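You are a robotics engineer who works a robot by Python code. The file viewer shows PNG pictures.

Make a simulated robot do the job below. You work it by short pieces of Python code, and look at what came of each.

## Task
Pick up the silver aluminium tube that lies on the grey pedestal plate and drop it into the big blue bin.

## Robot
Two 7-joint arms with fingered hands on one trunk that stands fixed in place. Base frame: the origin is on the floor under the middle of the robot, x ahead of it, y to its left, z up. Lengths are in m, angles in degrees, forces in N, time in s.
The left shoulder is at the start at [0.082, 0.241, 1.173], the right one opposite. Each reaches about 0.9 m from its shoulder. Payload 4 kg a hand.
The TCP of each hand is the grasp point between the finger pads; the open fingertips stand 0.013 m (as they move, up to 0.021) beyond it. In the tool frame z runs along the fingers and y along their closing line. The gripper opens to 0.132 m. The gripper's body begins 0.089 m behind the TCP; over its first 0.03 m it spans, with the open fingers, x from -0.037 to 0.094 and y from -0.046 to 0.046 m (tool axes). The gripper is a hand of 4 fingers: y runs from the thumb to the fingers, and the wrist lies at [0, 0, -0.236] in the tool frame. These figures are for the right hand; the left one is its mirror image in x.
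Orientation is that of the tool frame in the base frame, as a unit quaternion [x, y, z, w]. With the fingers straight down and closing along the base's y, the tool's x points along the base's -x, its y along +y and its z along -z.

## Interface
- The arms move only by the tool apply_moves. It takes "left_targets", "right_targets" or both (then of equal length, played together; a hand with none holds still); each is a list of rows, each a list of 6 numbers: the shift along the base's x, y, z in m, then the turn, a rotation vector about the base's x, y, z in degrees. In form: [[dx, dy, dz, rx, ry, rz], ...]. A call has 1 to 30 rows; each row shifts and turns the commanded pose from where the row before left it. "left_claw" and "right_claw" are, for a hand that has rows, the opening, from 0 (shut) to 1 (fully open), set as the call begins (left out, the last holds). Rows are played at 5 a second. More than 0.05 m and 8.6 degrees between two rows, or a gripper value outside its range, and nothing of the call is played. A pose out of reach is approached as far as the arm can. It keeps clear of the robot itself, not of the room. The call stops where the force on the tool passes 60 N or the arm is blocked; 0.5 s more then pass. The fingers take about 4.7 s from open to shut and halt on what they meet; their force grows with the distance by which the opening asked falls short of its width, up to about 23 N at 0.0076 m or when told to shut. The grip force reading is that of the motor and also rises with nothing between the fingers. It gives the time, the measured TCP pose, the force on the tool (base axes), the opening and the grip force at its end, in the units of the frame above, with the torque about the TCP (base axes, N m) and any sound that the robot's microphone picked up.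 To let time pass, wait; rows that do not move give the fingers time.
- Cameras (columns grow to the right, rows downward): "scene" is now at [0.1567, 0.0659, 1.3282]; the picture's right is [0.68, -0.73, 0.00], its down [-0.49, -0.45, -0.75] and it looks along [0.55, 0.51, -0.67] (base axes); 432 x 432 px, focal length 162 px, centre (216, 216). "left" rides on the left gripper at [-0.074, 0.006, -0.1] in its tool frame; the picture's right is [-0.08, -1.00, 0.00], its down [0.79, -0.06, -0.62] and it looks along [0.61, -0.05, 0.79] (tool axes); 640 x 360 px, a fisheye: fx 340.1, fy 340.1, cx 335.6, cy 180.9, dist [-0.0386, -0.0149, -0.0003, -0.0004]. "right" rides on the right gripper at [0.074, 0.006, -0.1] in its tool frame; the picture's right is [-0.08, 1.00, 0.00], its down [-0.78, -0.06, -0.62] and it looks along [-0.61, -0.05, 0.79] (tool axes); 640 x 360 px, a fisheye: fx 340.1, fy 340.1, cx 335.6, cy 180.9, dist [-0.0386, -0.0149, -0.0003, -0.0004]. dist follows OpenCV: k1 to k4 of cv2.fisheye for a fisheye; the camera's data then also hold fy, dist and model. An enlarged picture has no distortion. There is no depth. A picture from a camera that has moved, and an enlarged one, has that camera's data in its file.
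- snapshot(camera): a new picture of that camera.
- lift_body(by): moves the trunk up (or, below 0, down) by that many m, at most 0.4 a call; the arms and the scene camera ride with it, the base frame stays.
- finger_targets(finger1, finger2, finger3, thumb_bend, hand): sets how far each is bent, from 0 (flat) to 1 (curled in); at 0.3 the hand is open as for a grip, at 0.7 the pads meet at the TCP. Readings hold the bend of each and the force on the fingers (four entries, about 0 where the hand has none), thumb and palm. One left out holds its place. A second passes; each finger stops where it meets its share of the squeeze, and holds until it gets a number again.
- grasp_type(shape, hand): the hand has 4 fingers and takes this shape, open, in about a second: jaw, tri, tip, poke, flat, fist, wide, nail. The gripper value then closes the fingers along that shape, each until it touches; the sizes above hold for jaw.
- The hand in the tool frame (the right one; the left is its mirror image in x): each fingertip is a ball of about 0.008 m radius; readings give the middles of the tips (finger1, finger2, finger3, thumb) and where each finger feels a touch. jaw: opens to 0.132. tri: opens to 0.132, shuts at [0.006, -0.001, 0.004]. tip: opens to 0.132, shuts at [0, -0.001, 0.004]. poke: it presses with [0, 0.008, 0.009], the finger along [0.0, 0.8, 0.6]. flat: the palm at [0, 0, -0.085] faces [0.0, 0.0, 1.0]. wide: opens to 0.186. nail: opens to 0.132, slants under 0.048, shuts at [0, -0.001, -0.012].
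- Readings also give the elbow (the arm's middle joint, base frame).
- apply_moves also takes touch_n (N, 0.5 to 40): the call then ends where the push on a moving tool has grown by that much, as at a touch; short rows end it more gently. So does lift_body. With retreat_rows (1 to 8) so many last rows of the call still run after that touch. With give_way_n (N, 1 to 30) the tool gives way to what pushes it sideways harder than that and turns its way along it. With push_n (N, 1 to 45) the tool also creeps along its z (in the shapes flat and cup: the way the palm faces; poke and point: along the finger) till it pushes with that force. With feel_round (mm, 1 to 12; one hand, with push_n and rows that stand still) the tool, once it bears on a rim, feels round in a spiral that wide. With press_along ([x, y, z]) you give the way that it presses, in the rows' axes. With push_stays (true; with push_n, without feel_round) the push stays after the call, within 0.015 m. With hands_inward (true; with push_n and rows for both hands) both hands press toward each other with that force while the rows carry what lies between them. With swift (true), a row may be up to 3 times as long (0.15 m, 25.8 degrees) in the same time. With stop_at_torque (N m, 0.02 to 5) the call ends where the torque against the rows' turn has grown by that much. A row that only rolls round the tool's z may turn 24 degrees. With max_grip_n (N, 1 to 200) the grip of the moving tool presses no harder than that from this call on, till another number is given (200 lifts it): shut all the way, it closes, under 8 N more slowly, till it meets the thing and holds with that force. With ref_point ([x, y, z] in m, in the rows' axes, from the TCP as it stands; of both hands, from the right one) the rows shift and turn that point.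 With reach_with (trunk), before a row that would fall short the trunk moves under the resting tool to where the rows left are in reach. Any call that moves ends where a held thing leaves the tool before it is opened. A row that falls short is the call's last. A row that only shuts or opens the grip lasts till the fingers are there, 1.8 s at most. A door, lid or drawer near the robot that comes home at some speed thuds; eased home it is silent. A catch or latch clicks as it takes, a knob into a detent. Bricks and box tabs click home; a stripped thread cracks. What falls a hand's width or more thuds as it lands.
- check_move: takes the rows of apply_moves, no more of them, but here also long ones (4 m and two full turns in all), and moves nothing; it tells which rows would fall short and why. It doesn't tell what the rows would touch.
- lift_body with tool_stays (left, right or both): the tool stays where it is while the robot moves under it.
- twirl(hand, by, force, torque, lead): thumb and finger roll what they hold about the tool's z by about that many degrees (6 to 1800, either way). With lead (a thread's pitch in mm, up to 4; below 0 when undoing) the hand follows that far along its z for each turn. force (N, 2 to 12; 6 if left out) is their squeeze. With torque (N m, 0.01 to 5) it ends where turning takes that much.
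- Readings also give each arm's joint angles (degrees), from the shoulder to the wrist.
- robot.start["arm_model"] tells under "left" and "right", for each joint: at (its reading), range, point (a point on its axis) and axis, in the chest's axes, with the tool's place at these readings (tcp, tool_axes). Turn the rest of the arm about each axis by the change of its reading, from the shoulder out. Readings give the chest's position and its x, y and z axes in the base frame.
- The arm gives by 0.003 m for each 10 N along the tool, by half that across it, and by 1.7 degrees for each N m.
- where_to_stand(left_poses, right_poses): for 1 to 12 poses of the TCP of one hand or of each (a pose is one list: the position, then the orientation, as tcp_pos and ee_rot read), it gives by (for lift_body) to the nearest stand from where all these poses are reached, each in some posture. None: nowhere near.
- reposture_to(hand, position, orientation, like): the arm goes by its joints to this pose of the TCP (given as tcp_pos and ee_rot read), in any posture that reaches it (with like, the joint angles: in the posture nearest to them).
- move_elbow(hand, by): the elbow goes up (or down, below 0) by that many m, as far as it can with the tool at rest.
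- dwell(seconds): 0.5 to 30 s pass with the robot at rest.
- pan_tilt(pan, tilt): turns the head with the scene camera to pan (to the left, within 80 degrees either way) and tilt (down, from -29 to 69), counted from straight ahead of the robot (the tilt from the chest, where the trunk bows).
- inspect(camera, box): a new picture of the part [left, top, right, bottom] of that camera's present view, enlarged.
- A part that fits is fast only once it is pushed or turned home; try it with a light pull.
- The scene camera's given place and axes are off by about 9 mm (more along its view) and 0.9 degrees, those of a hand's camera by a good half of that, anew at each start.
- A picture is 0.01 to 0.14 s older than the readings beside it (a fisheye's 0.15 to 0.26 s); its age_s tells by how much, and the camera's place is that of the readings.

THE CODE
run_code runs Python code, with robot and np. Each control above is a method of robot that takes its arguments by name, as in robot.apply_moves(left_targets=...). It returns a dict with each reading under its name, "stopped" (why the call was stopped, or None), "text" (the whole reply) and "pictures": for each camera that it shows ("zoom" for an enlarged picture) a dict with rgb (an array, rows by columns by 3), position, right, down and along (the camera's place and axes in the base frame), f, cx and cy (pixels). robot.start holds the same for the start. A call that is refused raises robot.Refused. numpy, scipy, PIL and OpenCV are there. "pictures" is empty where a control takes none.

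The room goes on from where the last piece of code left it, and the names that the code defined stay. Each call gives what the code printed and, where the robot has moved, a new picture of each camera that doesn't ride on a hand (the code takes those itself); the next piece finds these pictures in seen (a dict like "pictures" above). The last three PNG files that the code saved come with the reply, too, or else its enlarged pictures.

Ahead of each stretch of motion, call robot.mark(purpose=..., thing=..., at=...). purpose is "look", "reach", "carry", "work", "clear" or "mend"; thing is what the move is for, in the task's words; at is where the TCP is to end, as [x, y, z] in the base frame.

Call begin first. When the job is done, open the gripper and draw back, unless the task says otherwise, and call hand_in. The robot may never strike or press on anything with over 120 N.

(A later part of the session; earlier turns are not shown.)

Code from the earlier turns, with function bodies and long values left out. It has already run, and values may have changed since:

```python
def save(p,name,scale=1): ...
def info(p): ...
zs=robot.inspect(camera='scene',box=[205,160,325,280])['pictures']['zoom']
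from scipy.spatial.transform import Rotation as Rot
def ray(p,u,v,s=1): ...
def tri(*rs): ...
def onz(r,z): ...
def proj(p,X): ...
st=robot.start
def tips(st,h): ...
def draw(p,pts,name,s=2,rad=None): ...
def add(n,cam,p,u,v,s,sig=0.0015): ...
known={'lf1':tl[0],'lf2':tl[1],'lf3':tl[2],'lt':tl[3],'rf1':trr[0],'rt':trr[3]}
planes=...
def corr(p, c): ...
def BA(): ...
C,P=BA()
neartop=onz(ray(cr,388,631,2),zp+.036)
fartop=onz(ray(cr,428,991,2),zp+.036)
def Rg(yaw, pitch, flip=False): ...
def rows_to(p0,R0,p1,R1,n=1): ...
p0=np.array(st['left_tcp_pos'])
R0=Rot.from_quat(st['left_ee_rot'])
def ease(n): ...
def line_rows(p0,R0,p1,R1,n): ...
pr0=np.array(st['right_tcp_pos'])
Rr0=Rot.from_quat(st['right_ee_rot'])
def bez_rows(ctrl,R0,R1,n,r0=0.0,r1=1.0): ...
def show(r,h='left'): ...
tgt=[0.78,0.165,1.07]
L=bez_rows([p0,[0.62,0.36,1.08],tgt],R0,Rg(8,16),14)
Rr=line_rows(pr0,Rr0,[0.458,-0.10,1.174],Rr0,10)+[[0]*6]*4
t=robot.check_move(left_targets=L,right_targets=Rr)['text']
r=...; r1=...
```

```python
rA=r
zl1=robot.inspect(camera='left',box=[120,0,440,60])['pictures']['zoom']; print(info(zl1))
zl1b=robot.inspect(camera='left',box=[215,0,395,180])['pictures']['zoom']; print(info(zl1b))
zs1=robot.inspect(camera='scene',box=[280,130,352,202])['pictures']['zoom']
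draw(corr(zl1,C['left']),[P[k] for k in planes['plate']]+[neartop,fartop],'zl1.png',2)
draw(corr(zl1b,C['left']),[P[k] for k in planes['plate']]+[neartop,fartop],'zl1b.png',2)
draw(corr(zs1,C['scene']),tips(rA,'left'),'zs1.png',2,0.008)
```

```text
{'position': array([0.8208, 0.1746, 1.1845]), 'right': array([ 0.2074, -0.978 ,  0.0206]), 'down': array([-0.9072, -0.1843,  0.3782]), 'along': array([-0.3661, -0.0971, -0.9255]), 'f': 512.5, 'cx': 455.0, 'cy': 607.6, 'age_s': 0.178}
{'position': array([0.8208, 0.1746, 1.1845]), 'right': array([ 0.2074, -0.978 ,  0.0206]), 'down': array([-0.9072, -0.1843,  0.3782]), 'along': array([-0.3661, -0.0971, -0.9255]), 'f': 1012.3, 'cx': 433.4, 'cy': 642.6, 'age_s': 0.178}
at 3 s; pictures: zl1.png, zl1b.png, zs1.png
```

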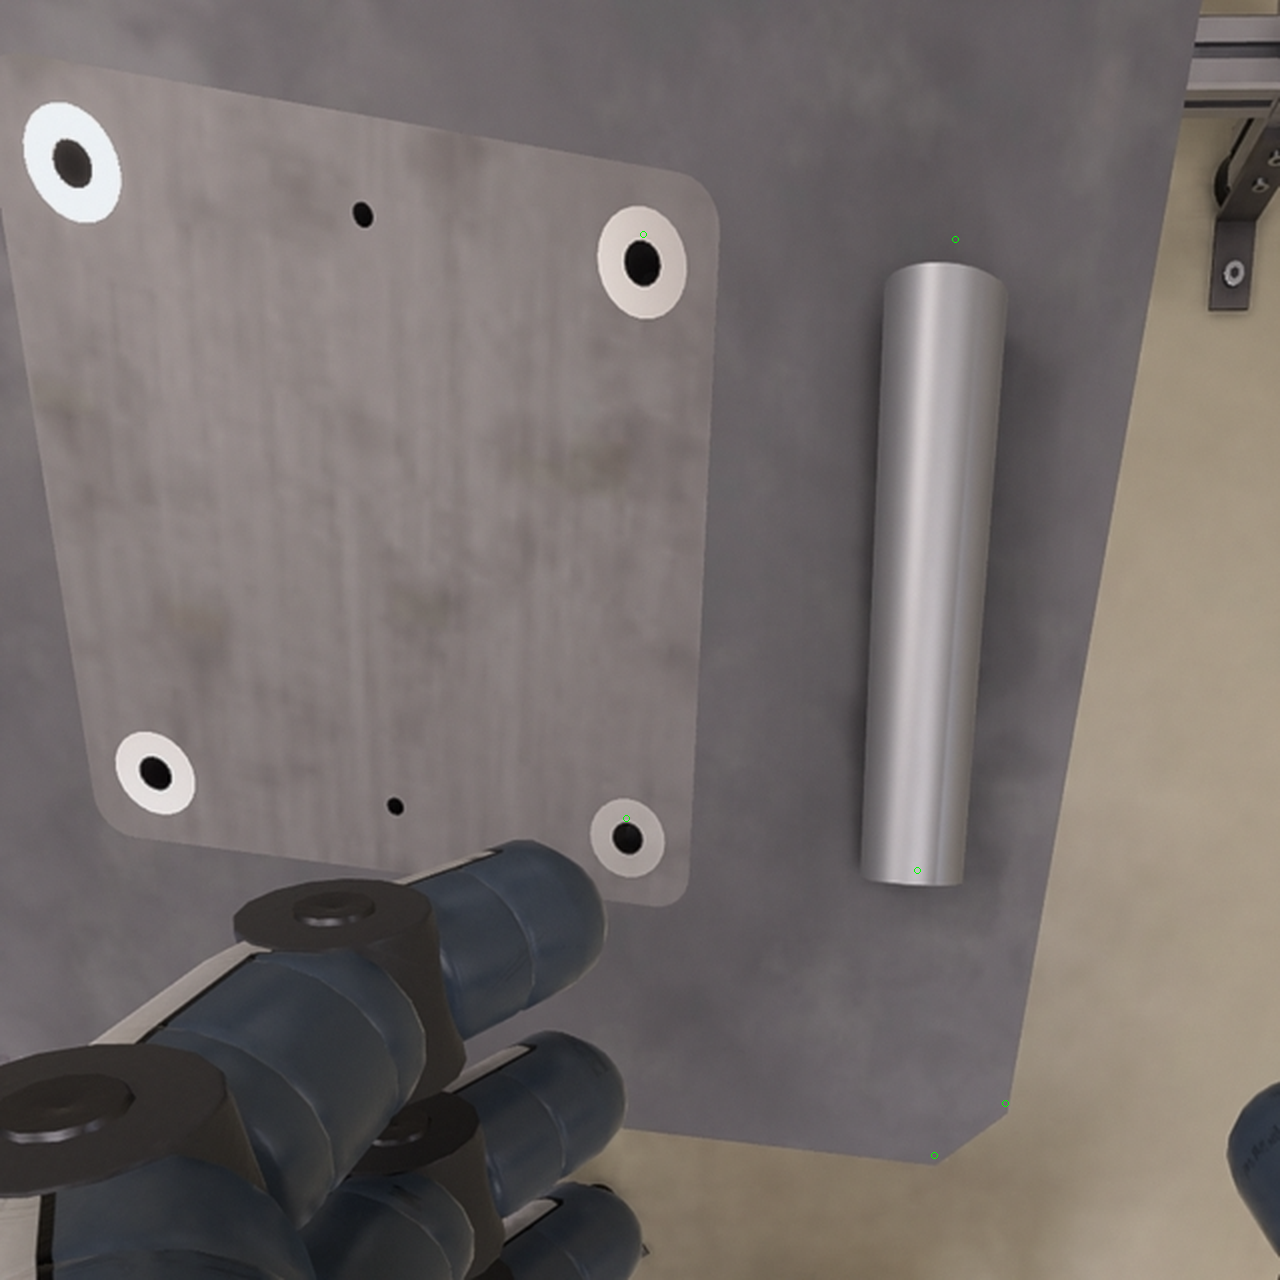

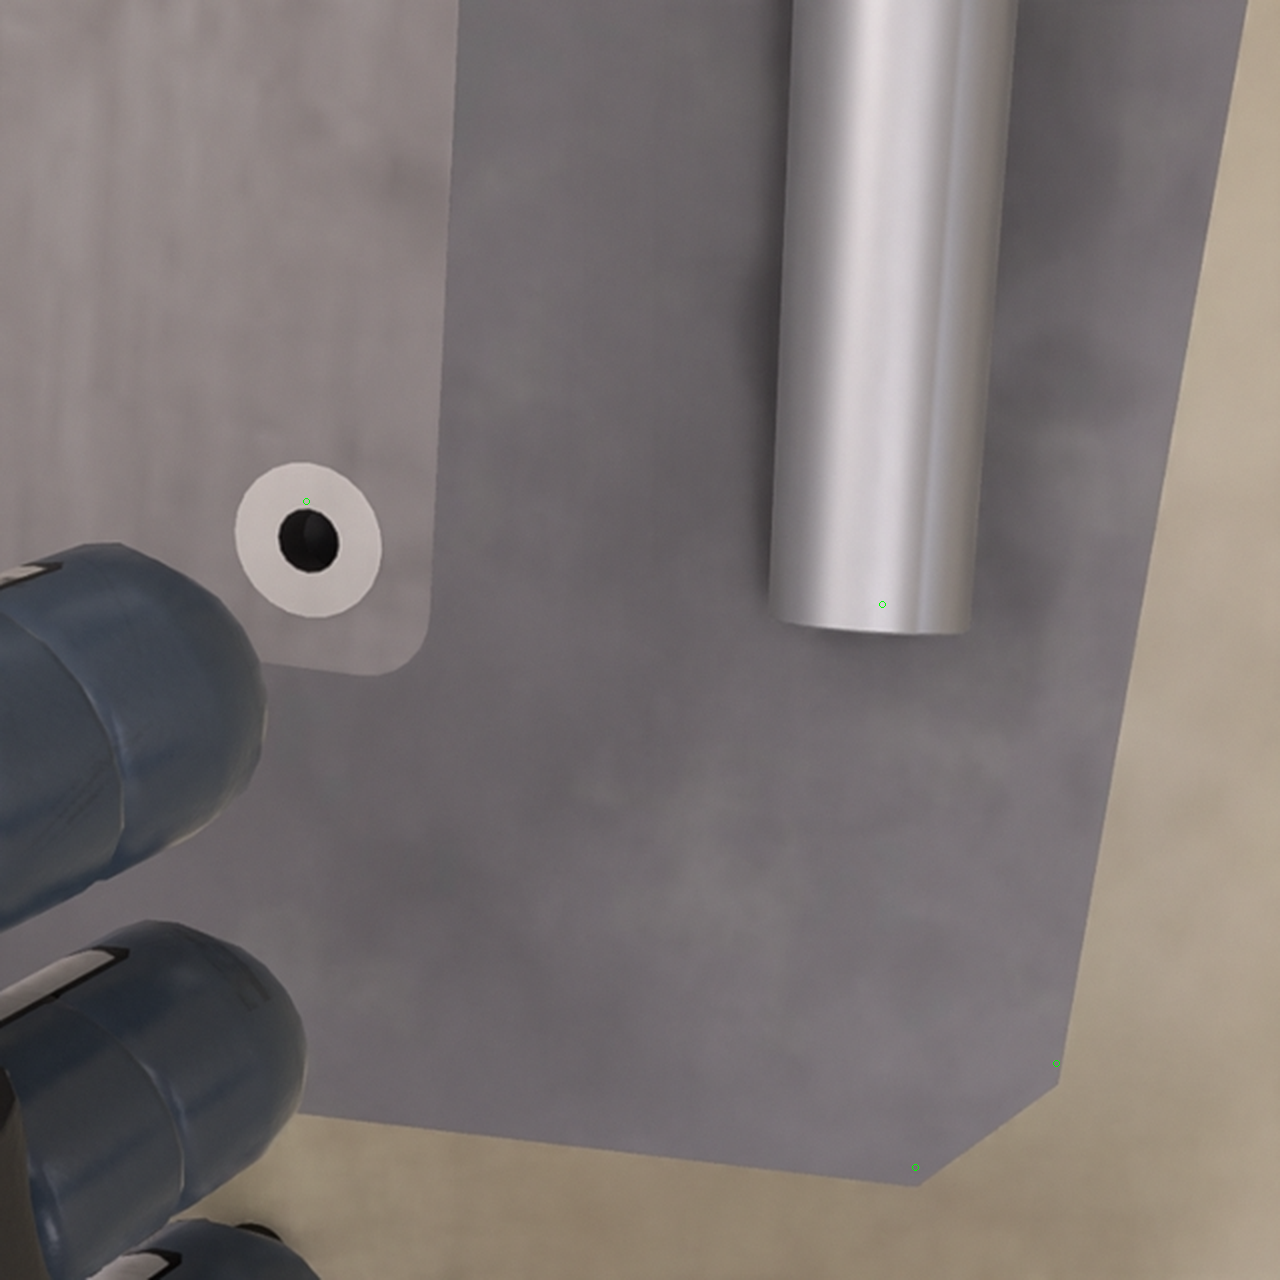

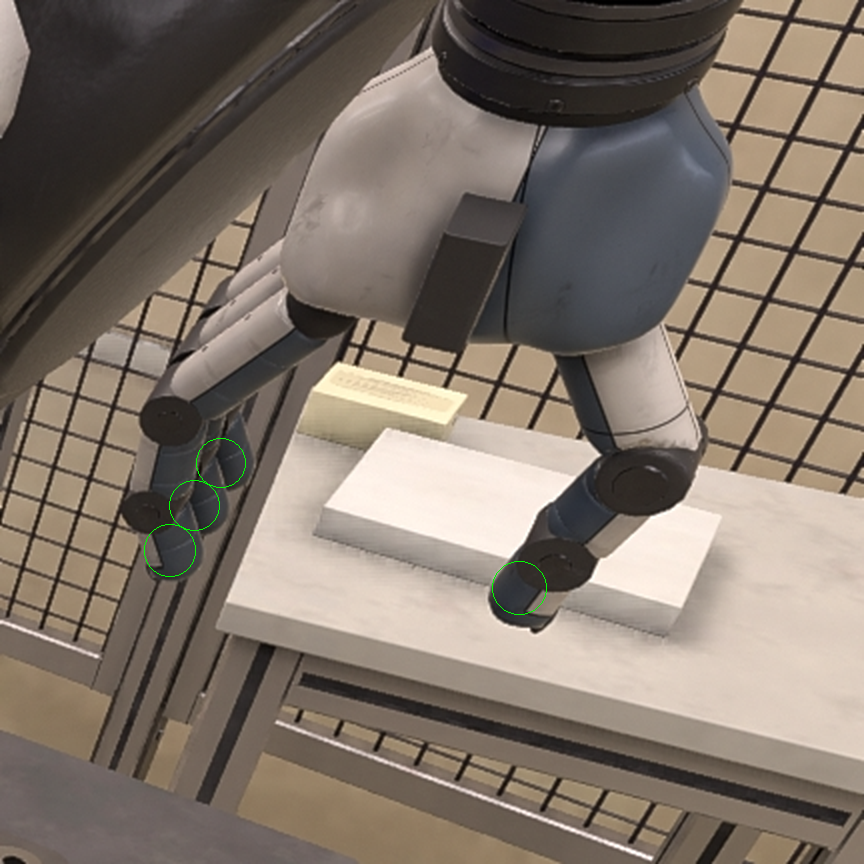

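```python
add('hole near','left',zl1b,309,540,2); add('hole far','left',zl1,642,263,2)
add('c1','left',zl1b,919,1186,2); add('c2','left',zl1b,1059,1084,2); add('tb','left',zl1,1234,272,2)
for k,a,b in [('h3',(267,318),(155,773)),('h4',(367,229),(72,163)),('h5',(360,360),(395,806)),('h6',(454,264),(363,214))]:
    add(k,'scene',zs,*a,2); add(k,'left',zl1,*b,2); planes['plate'].append(k)
tA=tips(rA,'left'); known['A3']=tA[2]; known['At']=tA[3]
add('A3','scene',zs1,174,555,2,0.003); add('At','scene',zs1,520,597,2,0.003)
add('b1','right',r1,833,85,2,0.002);add('b2','right',r1,967,81,2,0.002);add('b3','right',r1,838,213,2,0.002)
C,P=BA()
robot.mark(purpose='reach',thing='silver aluminium tube',at=[0.78,0.165,0.92])
r=robot.lift_body(by=-0.15); show(r); rB=r
l2=robot.snapshot(camera='left')['pictures']['left']
zl2=robot.inspect(camera='left',box=[100,0,440,60])['pictures']['zoom']; print(info(zl2))
save(l2,'l2.png',2)
draw(corr(zl2,C['left']),[P[k] for k in planes['plate']],'zl2.png',2)
```

```text
scene [ 0.0024 -0.0018 -0.0272] [ 0.0227  0.4281 -0.4592]
left [-0.0024  0.0036 -0.0008] [-0.4161 -0.4219  0.2802]
right [ 0.0024 -0.0002 -0.0004] [-0.2461  0.211  -0.271 ]
b1 [0.7277 0.1924 0.0225] [0.0053 0.0041 0.0082]
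b2 [0.7087 0.4731 0.0224] [0.0053 0.005  0.0082]
b3 [1.0079 0.2118 0.0224] [0.0069 0.0045 0.0082]
binL [0.3559 0.9964 0.8846] [0.0055 0.0259 0.0144]
binN [0.357  0.6391 0.8776] [0.0028 0.0058 0.0071]
binR [0.6536 0.6307 0.8828] [0.0143 0.0225 0.0167]
binfloorFar [0.6296 0.9902 0.6003] [0.0105 0.0249 0.0241]
c1 [0.6836 0.1321 0.7994] [0.0021 0.0017 0.0018]
c2 [0.7102 0.1093 0.7994] [0.0022 0.0017 0.0018]
c3 [1.0352 0.1322 0.7996] [0.004  0.0025 0.0019]
c4 [1.0577 0.1595 0.7996] [0.0041 0.0027 0.0019]
h3 [0.7713 0.4251 0.7997] [0.0022 0.0023 0.0019]
h4 [0.9312 0.4361 0.7997] [0.0026 0.0026 0.0019]
h5 [0.7769 0.3448 0.7997] [0.0022 0.002  0.0019]
h6 [0.9367 0.3559 0.7997] [0.0026 0.0023 0.0019]
hole far [0.9423 0.276  0.7997] [0.0026 0.0022 0.0019]
hole near [0.7827 0.2647 0.7998] [0.0022 0.0019 0.0019]
spindle [0.3183 0.4649 0.9719] [0.0017 0.0017 0.0024]
tabL [0.0866 0.6544 0.6002] [0.0049 0.0045 0.0061]
tabN [0.2778 0.3992 0.6002] [0.0032 0.0029 0.006 ]
tabR [0.6904 0.7096 0.6001] [0.0045 0.0059 0.006 ]
tb [ 1.3005 -0.0421  0.0099] [0.0069 0.0051 0.0056]
tc1 [ 1.334  -0.0632  0.8026] [0.0606 0.0078 0.0291]
tc2 [1.671  0.0124 0.8026] [0.0807 0.0052 0.0291]
tube near [0.7872 0.1634 0.8212] [0.0079 0.0025 0.0075]
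w1 [1.3735 0.1052 0.8262] [0.0987 0.0056 0.0435]
w2 [1.5103 0.1168 0.8262] [0.1115 0.0067 0.0435]
yb [ 2.2136 -0.2499  0.0145] [0.0177 0.0082 0.008 ]
[('b3', 'right', 1.3)]
stopped: None clock 5.8
  tcp_pos [0.7846, 0.1632, 0.8926]
  ee_rot [-0.07, 0.991, 0.01, 0.117]
  ft_force [-0.2, -0.5, 0.7]
  wrist_torque [-0.02, 0.01, 0.03]
  opening 0.0768
  grip_force 0.1
  bend [0.47, 0.47, 0.47, 0.48]
  finger forces [0.1, 0.0, 0.0, 0.0, 0.0, 0.0]
  fingertips [[-0.0232, 0.0462, 0.0059], [-0.0004, 0.0468, 0.0059], [0.0227, 0.0463, 0.0057], [0.0005, -0.0469, 0.004]]
  joint angles [169.7, -15.7, -6.8, 74.9, 16.1, -50.3, 96.6]
  elbow [0.4331, 0.151, 1.2376]
 right [0.4552, -0.099, 1.0267] chest [0.1682, -0.0002, 1.0256] [[0.8446, 0.0, -0.5353], [0.0, 1.0, 0.0], [0.5353, 0.0, 0.8446]] [-0.036, 0.315]
{'position': array([0.8297, 0.1762, 1.0073]), 'right': array([ 0.216 , -0.9763,  0.015 ]), 'down': array([-0.8894, -0.1903,  0.4155]), 'along': array([-0.4028, -0.1031, -0.9094]), 'f': 461.8, 'cx': 473.4, 'cy': 589.1, 'age_s': 0.162}
at 6 s; pictures: scene, l2.png, zl2.png
```

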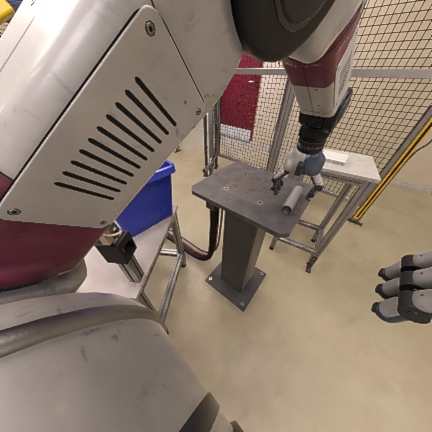

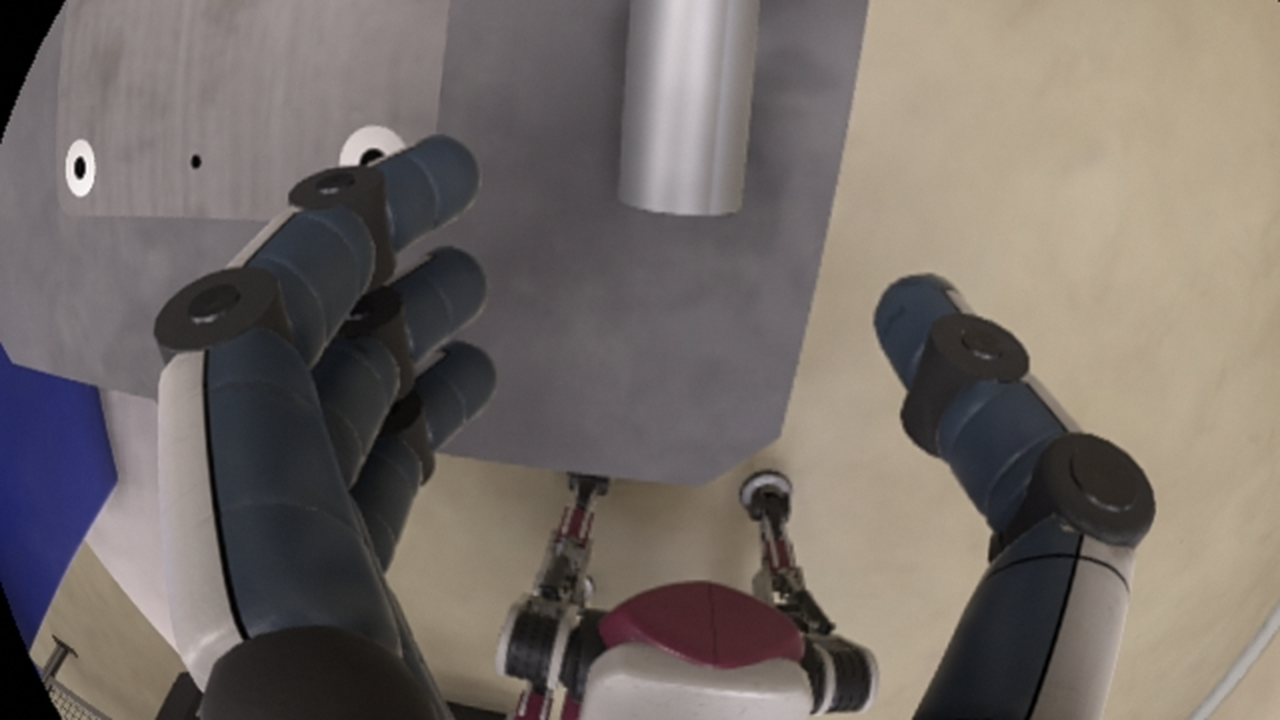

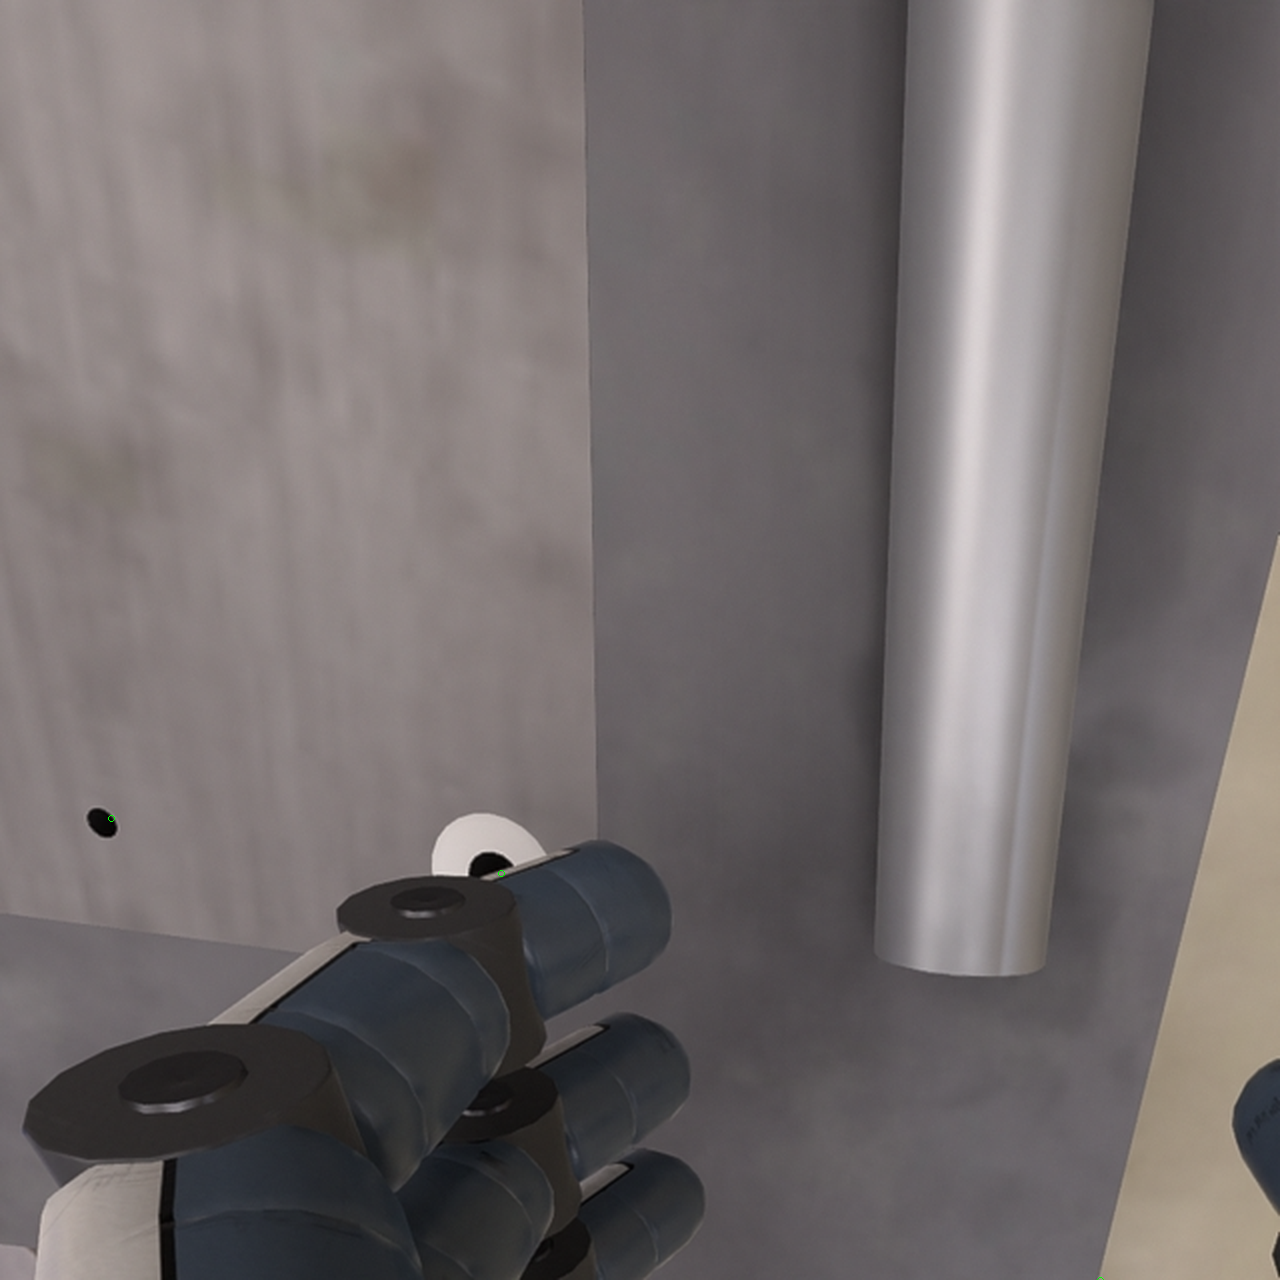

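```python
add('h5','left',zl2,102,823,2); add('h3','left',l2,80,167,2,0.002); add('c1','left',l2,703,485,2,0.003); add('c2','left',l2,781,435,2,0.003); add('hole near','left',zl2,491,874,2,0.003)
import io,contextlib
with contextlib.redirect_stdout(io.StringIO()): C,P=BA()
zp=np.mean([P[k][2] for k in planes['plate']]); print(zp,C['left'])
c1_=corr(zl1,C['left']); c2_=corr(zl2,C['left']); zc_=zp+0.0175
for c,pts in [(c1_,[(862,879),(964,882),(884,283),(1008,293)]),(c2_,[(875,953),(1046,968),(908,0),(1154,0)])]:
    Q=[onz(ray(c,*q,2),zc_) for q in pts]; n_=(Q[0]+Q[1])/2; f_=(Q[2]+Q[3])/2
    print(n_,f_,np.linalg.norm(Q[0]-Q[1]),np.degrees(np.arctan2(*(f_-n_)[[1,0]])),'y at .867',np.interp(.867,[n_[0],f_[0]],[n_[1],f_[1]]))
pB=np.array(rB['left_tcp_pos']);RB=Rot.from_quat(rB['left_ee_rot'])
for pit in [11,13,15]:
    L=bez_rows([pB,[0.848,0.172,0.885],[0.866,0.1745,0.8235]],RB,Rg(8.5,pit),8)
    print(pit,robot.check_move(left_targets=L)['text'])
```

```text
0.8000356522881917 [-0.0012  0.0042  0.0014 -0.0077 -0.0128  0.0036]
[0.7884 0.1643 0.8175] [0.9463 0.1871 0.8175] 0.034869909675630306 8.210265837319472 y at .867 0.17563917490751993
[0.7873 0.1645 0.8175] [0.9223 0.1838 0.8175] 0.035174096592746416 8.134068664002886 y at .867 0.17585628377204682
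11 every row is in reach
left fingertips at the last pose, as now bent (base frame): [[0.883, 0.225, 0.819], [0.86, 0.221, 0.814], [0.838, 0.218, 0.81], [0.874, 0.129, 0.816]]
13 every row is in reach
left fingertips at the last pose, as now bent (base frame): [[0.883, 0.225, 0.82], [0.861, 0.222, 0.815], [0.838, 0.218, 0.809], [0.874, 0.129, 0.816]]
15 every row is in reach
left fingertips at the last pose, as now bent (base frame): [[0.883, 0.225, 0.82], [0.861, 0.222, 0.815], [0.839, 0.218, 0.809], [0.874, 0.129, 0.816]]
at 6 s; pictures: scene
```

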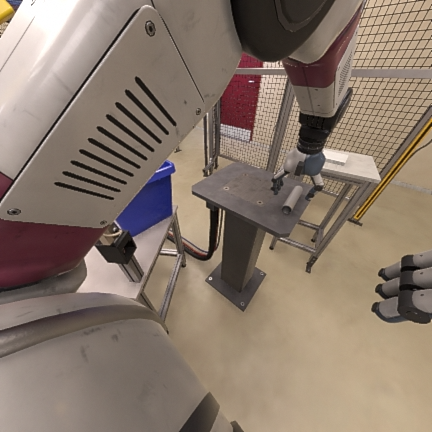

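```python
q=robot.snapshot(camera='left'); print(q.keys()); print(q['text'][:900]); print(info(q['pictures']['left'])); print(info(l2))
print(robot.check_move(left_targets=[[0,0,0,0,0,0]])['text']); print(tips(rB,'left'))
```

```text
dict_keys(['stopped', 'text', 'taken', 'pictures'])
taken
{'position': array([0.8297, 0.1762, 1.0073]), 'right': array([ 0.216 , -0.9763,  0.015 ]), 'down': array([-0.8894, -0.1903,  0.4155]), 'along': array([-0.4028, -0.1031, -0.9094]), 'f': 340.1, 'cx': 335.6, 'cy': 180.9, 'fy': 340.1, 'dist': array([-0.0386, -0.0149, -0.0003, -0.0004]), 'model': 'fisheye', 'age_s': 0.162}
{'position': array([0.8297, 0.1762, 1.0073]), 'right': array([ 0.216 , -0.9763,  0.015 ]), 'down': array([-0.8894, -0.1903,  0.4155]), 'along': array([-0.4028, -0.1031, -0.9094]), 'f': 340.1, 'cx': 335.6, 'cy': 180.9, 'fy': 340.1, 'dist': array([-0.0386, -0.0149, -0.0003, -0.0004]), 'model': 'fisheye', 'age_s': 0.162}
every row is in reach
left fingertips at the last pose, as now bent (base frame): [[0.802, 0.213, 0.889], [0.78, 0.21, 0.884], [0.758, 0.207, 0.878], [0.792, 0.118, 0.885]]
[[0.8018 0.2123 0.8924]
 [0.7797 0.2098 0.8871]
 [0.7575 0.2061 0.8819]
 [0.7917 0.1168 0.8884]]
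at 6 s; pictures: scene
```

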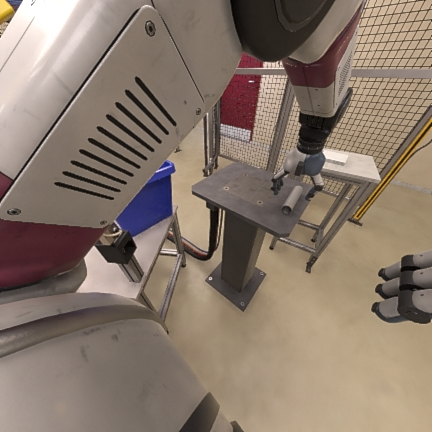

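```python
G=[0.866,0.1757,0.825]
L=bez_rows([pB,[0.850,0.1735,0.885],G],RB,Rg(8.2,12),8)
t=robot.check_move(left_targets=L)['text']; print(t)
if t.startswith('every row'):
    robot.mark(purpose='reach',thing='silver aluminium tube',at=G)
    r=robot.apply_moves(left_targets=L); show(r); rC=r; print(tips(r,'left'))
    l3=robot.snapshot(camera='left')['pictures']['left']; save(l3,'l3.png',2)
    z3=robot.inspect(camera='scene',box=[255,160,335,240])['pictures']['zoom']; save(z3,'z3.png',2)
```

```text
every row is in reach
left fingertips at the last pose, as now bent (base frame): [[0.883, 0.226, 0.821], [0.861, 0.223, 0.816], [0.839, 0.22, 0.811], [0.873, 0.131, 0.818]]
stopped: None clock 7.8
  tcp_pos [0.8656, 0.1769, 0.8225]
  ee_rot [-0.07, 0.992, 0.009, 0.105]
  ft_force [-0.6, 0.9, -0.1]
  wrist_torque [0.0, 0.01, -0.01]
  opening 0.0768
  grip_force 0.0
  bend [0.47, 0.47, 0.47, 0.48]
  finger forces [0.0, 0.1, 0.0, 0.0, 0.0, 0.0]
  fingertips [[-0.0232, 0.0462, 0.0059], [-0.0004, 0.0468, 0.0059], [0.0227, 0.0463, 0.0057], [0.0005, -0.0469, 0.004]]
  joint angles [146.9, -11.4, -11.4, 44.0, 13.6, -59.6, 99.5]
  elbow [0.5088, 0.1804, 1.1252]
 right [0.4574, -0.1005, 1.0244] chest [0.17, -0.0002, 1.0255] [[0.8432, 0.0, -0.5377], [0.0, 1.0, 0.0], [0.5377, 0.0, 0.8432]] [-0.036, 0.315]
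 + left joints allow a turn about the tool's z of [290.0, -70.0]
[[0.8828 0.226  0.8217]
 [0.8606 0.2235 0.817 ]
 [0.8383 0.2198 0.8123]
 [0.8725 0.1305 0.8183]]
at 8 s; pictures: scene, l3.png, z3.png
```

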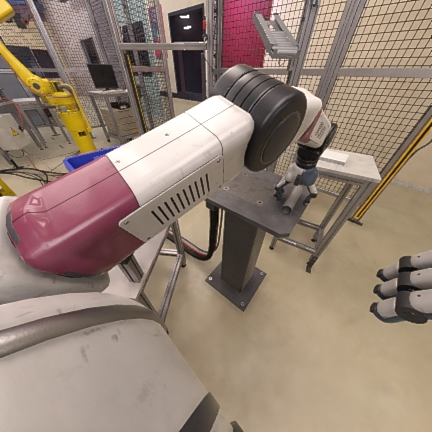

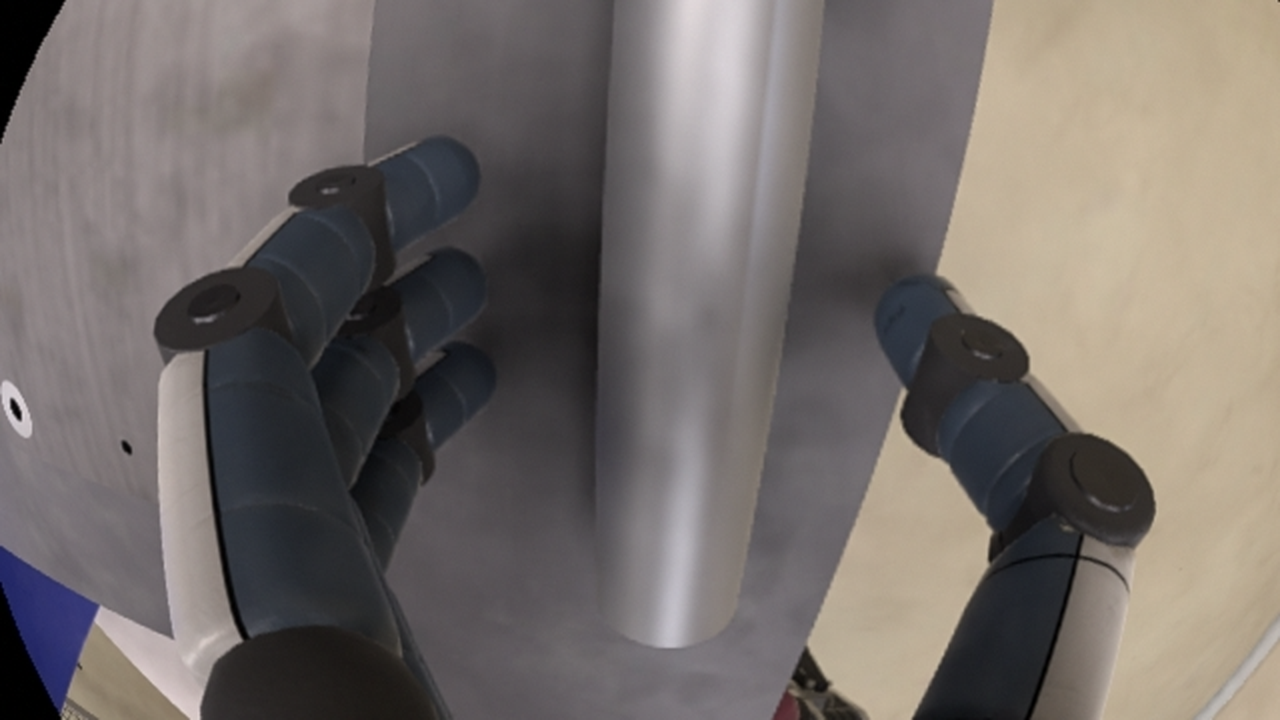

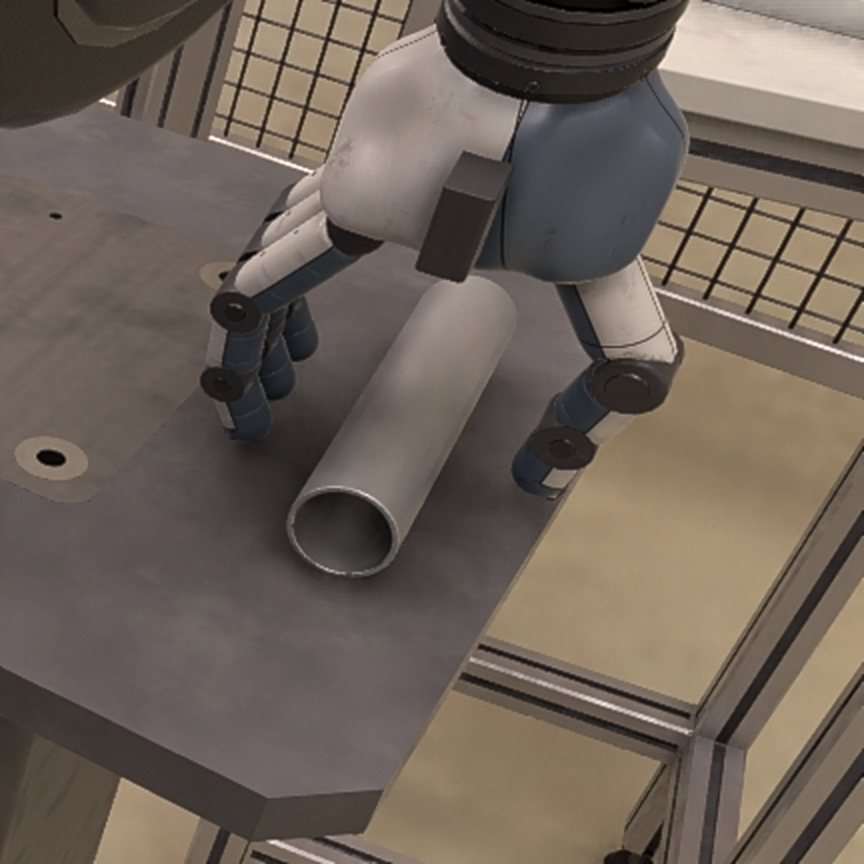

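```python
robot.mark(purpose='reach',thing='silver aluminium tube',at=[0.866,0.1757,0.8225])
r=robot.apply_moves(left_targets=[[0,-0.0012,0,0,0,0]]+[[0]*6]*7,left_claw=0.0,max_grip_n=15); show(r); rD=r; print(tips(r,'left'))
l4=robot.snapshot(camera='left')['pictures']['left']; save(l4,'l4.png',2)
z4=robot.inspect(camera='scene',box=[255,160,335,240])['pictures']['zoom']; save(z4,'z4.png',2)
```

```text
stopped: None clock 9.8
  tcp_pos [0.8656, 0.1769, 0.8225]
  ee_rot [-0.07, 0.992, 0.009, 0.105]
  ft_force [0.6, 0.3, -0.6]
  wrist_torque [0.0, 0.01, 0.0]
  opening 0.0286
  grip_force 13.5
  bend [0.62, 0.62, 0.62, 0.6]
  finger forces [0.8, 0.6, 1.6, 0.0, 3.3, 0.1]
  fingertips [[-0.0237, 0.0221, 0.0059], [-0.0001, 0.022, 0.0061], [0.0231, 0.0194, 0.006], [-0.0003, -0.0283, 0.0051]]
  joint angles [146.9, -11.4, -11.4, 44.1, 13.6, -59.5, 99.5]
  elbow [0.5033, 0.1783, 1.1247]
 right [0.4575, -0.1004, 1.0241] chest [0.17, -0.0002, 1.0255] [[0.8431, 0.0, -0.5377], [0.0, 1.0, 0.0], [0.5377, 0.0, 0.8431]] [-0.036, 0.315]
 + left_mean force [-0.11, 0.25, 0.16]
 + left_touch [[-0.0231, 0.0155, 0.0062], [0.0001, 0.0141, 0.0059], [0.0227, 0.0136, 0.0028], [0.0004, -0.02, 0.0038]]
 + right_mean force [0.34, 0.13, -0.16]
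 + left joints allow a turn about the tool's z of [290.0, -70.0]
[[0.8867 0.2022 0.8218]
 [0.8639 0.1989 0.8166]
 [0.8417 0.1931 0.8119]
 [0.8709 0.1491 0.8175]]
at 10 s; pictures: scene, l4.png, z4.png
```

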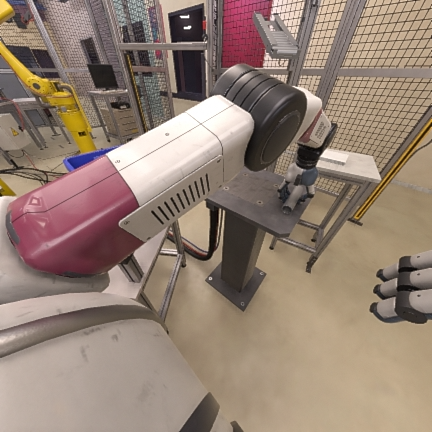

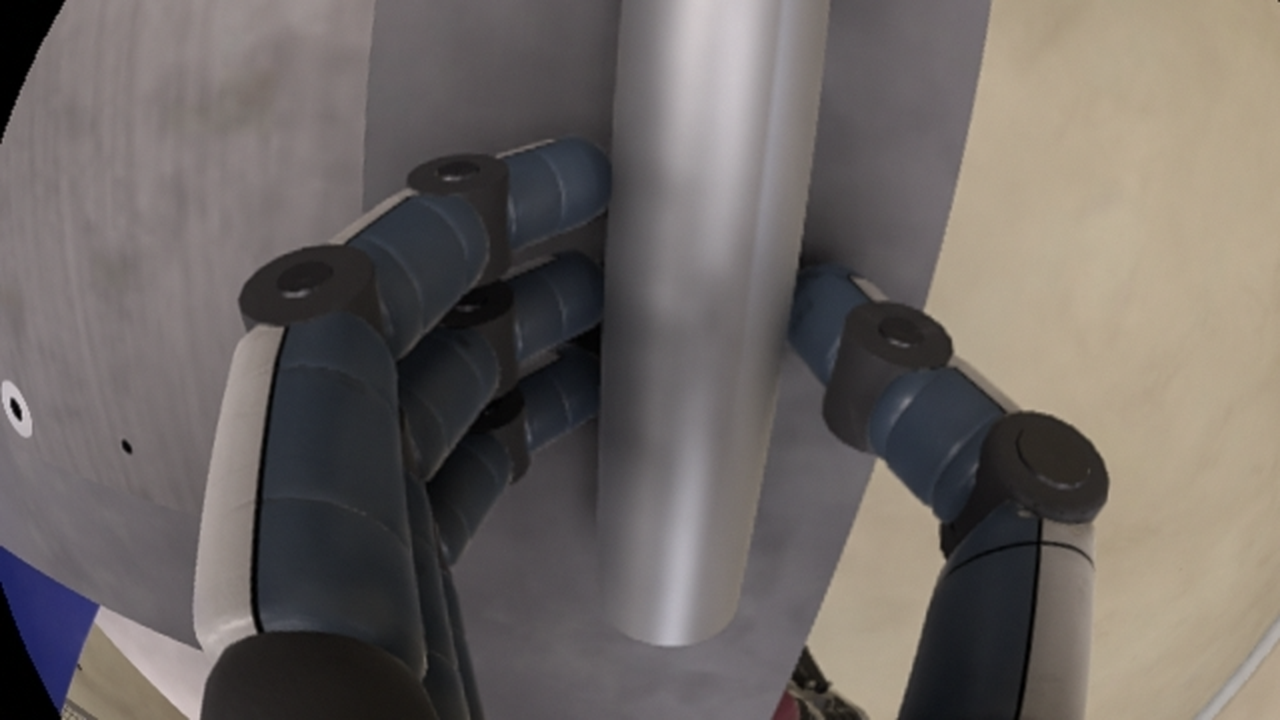

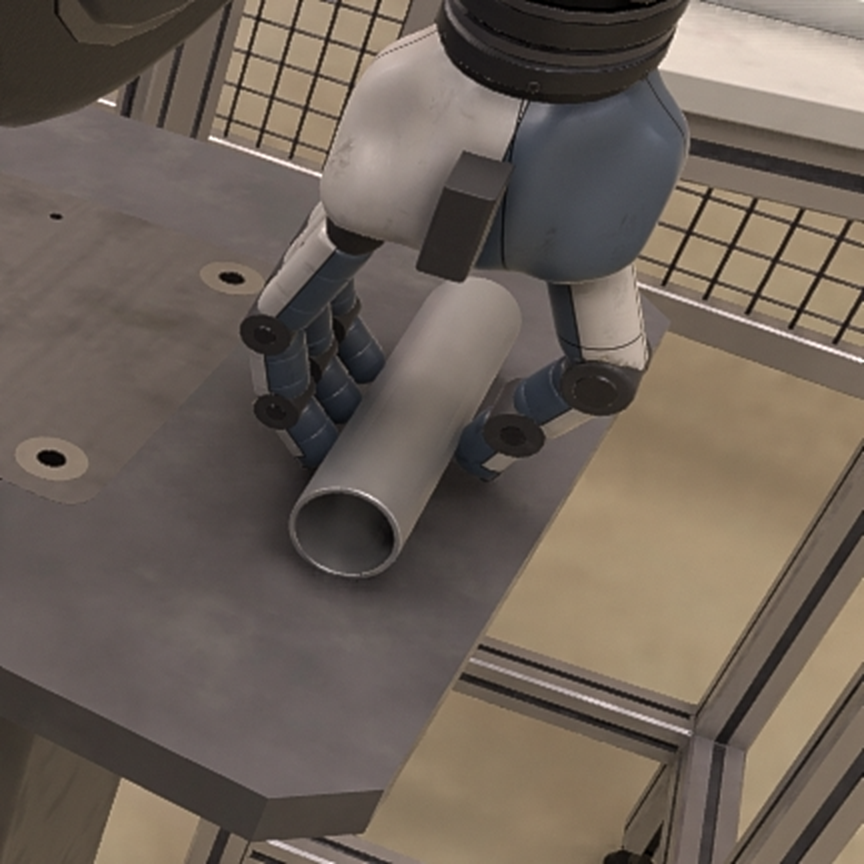

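```python
pD=np.array(rD['left_tcp_pos']);RD=Rot.from_quat(rD['left_ee_rot'])
M=[0.79,0.31,0.875]
L=bez_rows([pD,pD+[-0.003,0,0.05],[0.84,0.22,0.872],M],RD,Rg(15,18),9,0.15,1)
print(np.round(np.cumsum(L,0)[:,:3]+pD,3))
t=robot.check_move(left_targets=L)['text']; print(t)
if t.startswith('every row'):
    robot.mark(purpose='carry',thing='silver aluminium tube',at=M)
    r=robot.apply_moves(left_targets=L); show(r); rE=r
    l5=robot.snapshot(camera='left')['pictures']['left']; save(l5,'l5.png',2)
```

```text
[[0.865 0.177 0.829]
 [0.862 0.181 0.845]
 [0.852 0.198 0.862]
 [0.84  0.22  0.869]
 [0.827 0.243 0.872]
 [0.814 0.266 0.873]
 [0.801 0.289 0.874]
 [0.793 0.304 0.875]
 [0.79  0.31  0.875]]
every row is in reach
left fingertips at the last pose, as now bent (base frame): [[0.808, 0.336, 0.876], [0.786, 0.331, 0.869], [0.766, 0.323, 0.862], [0.799, 0.282, 0.87]]
stopped: None clock 11.9
  tcp_pos [0.7901, 0.3083, 0.8723]
  ee_rot [-0.129, 0.979, 0.021, 0.154]
  ft_force [-0.4, 0.4, -1.4]
  wrist_torque [0.01, -0.01, 0.01]
  opening 0.0297
  grip_force 15.5
  bend [0.62, 0.62, 0.62, 0.6]
  finger forces [5.0, 5.3, 4.4, 0.0, 15.0, 0.1]
  fingertips [[-0.0225, 0.021, 0.0047], [-0.0002, 0.0209, 0.0049], [0.0229, 0.0208, 0.0046], [0.0002, -0.0258, 0.004]]
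  joint angles [169.0, -4.2, -13.6, 80.8, 14.6, -40.0, 90.0]
  elbow [0.4459, 0.2239, 1.2442]
 right [0.4574, -0.1005, 1.0242] chest [0.1701, -0.0001, 1.0254] [[0.843, -0.0001, -0.5379], [0.0, 1.0, -0.0001], [0.5379, 0.0001, 0.843]] [-0.036, 0.315]
 + left_touch [[-0.0235, 0.0162, 0.0047], [-0.0003, 0.0158, 0.0051], [0.0234, 0.0151, 0.0031], [-0.0003, -0.0191, 0.0038]]
 + left joints allow a turn about the tool's z of [270.0, -100.0]
at 12 s; pictures: scene, l5.png
```

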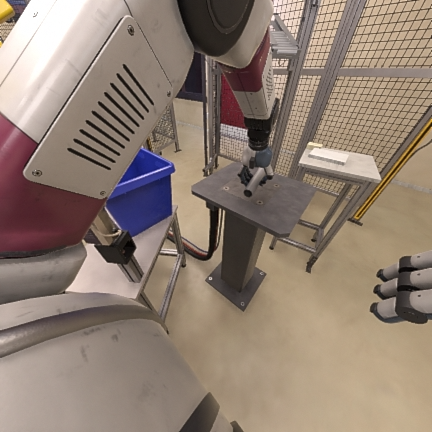

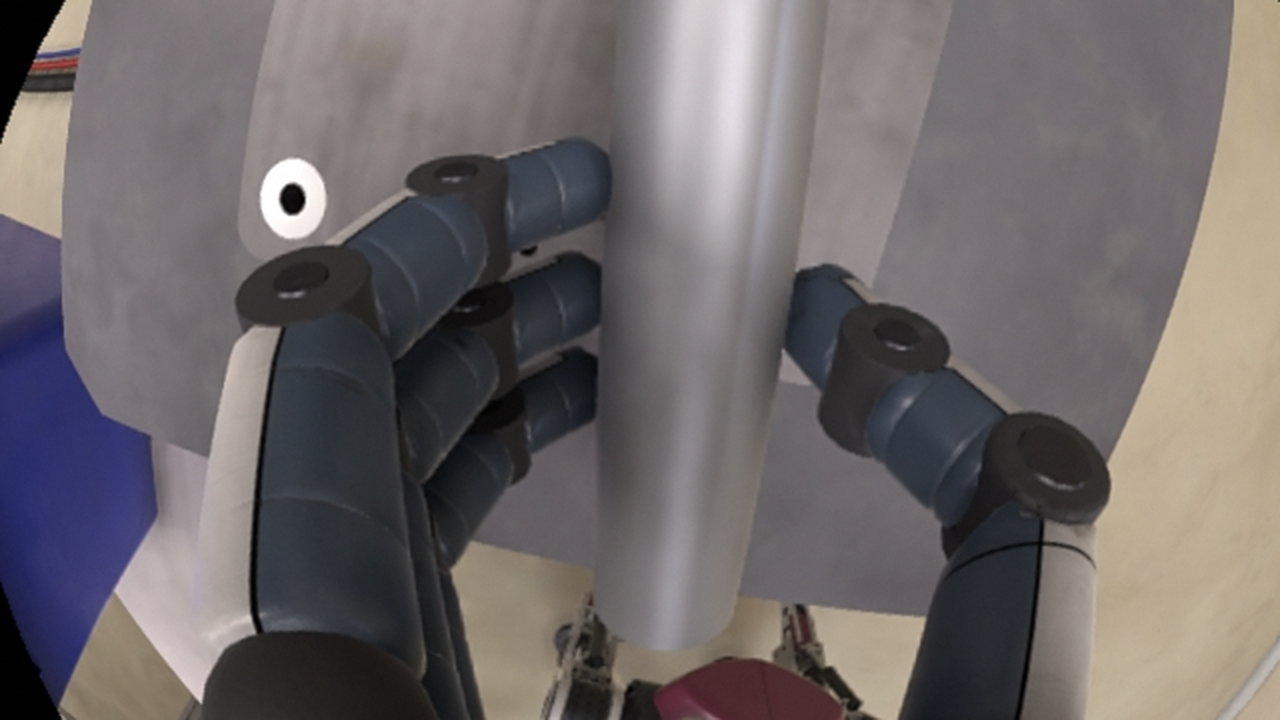

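```python
z5=robot.inspect(camera='scene',box=[80,140,210,270])['pictures']['zoom']
draw(corr(z5,C['scene']),[P['binR'],P['tabR'],P['binfloorFar'],[0.663,1.017,0.882]],'z5.png',2)
robot.mark(purpose='carry',thing='silver aluminium tube',at=[0.79,0.308,1.012])
r=robot.lift_body(by=0.14); show(r); rF=r
pF=np.array(rF['left_tcp_pos']);RF=Rot.from_quat(rF['left_ee_rot'])
print(robot.check_move(left_targets=[[0]*6])['text'],tips(rF,'left'))
for tgt,yaw,pit in [([0.505,0.81,0.77],60,24),([0.505,0.81,0.77],60,20),([0.505,0.81,0.74],60,24),([0.505,0.81,0.71],60,24)]:
    L=bez_rows([pF,[0.73,0.56,1.02],[0.51,0.80,1.03],[0.505,0.81,0.98],tgt],RF,Rg(yaw,pit),20,0,0.75)
    print(tgt,pit,robot.check_move(left_targets=L)['text'].split('\n')[0])
```

```text
stopped: None clock 14.2
  tcp_pos [0.7922, 0.3082, 1.0117]
  ee_rot [-0.13, 0.979, 0.02, 0.154]
  ft_force [0.5, 0.0, -1.8]
  wrist_torque [0.03, 0.06, 0.01]
  opening 0.0298
  grip_force 14.9
  bend [0.62, 0.62, 0.62, 0.6]
  finger forces [5.1, 5.2, 4.9, 0.0, 15.5, 0.1]
  fingertips [[-0.0225, 0.021, 0.0047], [-0.0002, 0.0209, 0.0049], [0.0229, 0.0208, 0.0046], [0.0002, -0.0258, 0.004]]
  joint angles [124.0, -1.6, -17.8, 41.3, 15.7, -58.3, 95.0]
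  elbow [0.4095, 0.2396, 1.2842]
 right [0.4599, -0.1, 1.162] chest [0.0694, 0.0001, 1.1656] [[0.9892, 0.0, -0.1464], [0.0, 1.0, 0.0002], [0.1464, -0.0002, 0.9892]] [-0.176, 0.175]
 + left_touch [[-0.023, 0.0147, 0.0049], [0.0008, 0.0159, 0.0047], [0.0235, 0.0146, 0.0029], [-0.0006, -0.0194, 0.0032]]
every row is in reach
left fingertips at the last pose, as now bent (base frame): [[0.808, 0.335, 1.016], [0.786, 0.33, 1.009], [0.765, 0.324, 1.002], [0.798, 0.284, 1.01]] [[0.8088 0.3344 1.0141]
 [0.7884 0.3288 1.0071]
 [0.7671 0.323  1.0003]
 [0.7999 0.2836 1.0079]]
[0.505, 0.81, 0.77] 24 every row is in reach
[0.505, 0.81, 0.77] 20 every row is in reach
[0.505, 0.81, 0.74] 24 every row is in reach
[0.505, 0.81, 0.71] 24 every row is in reach
at 14 s; pictures: scene, z5.png
```

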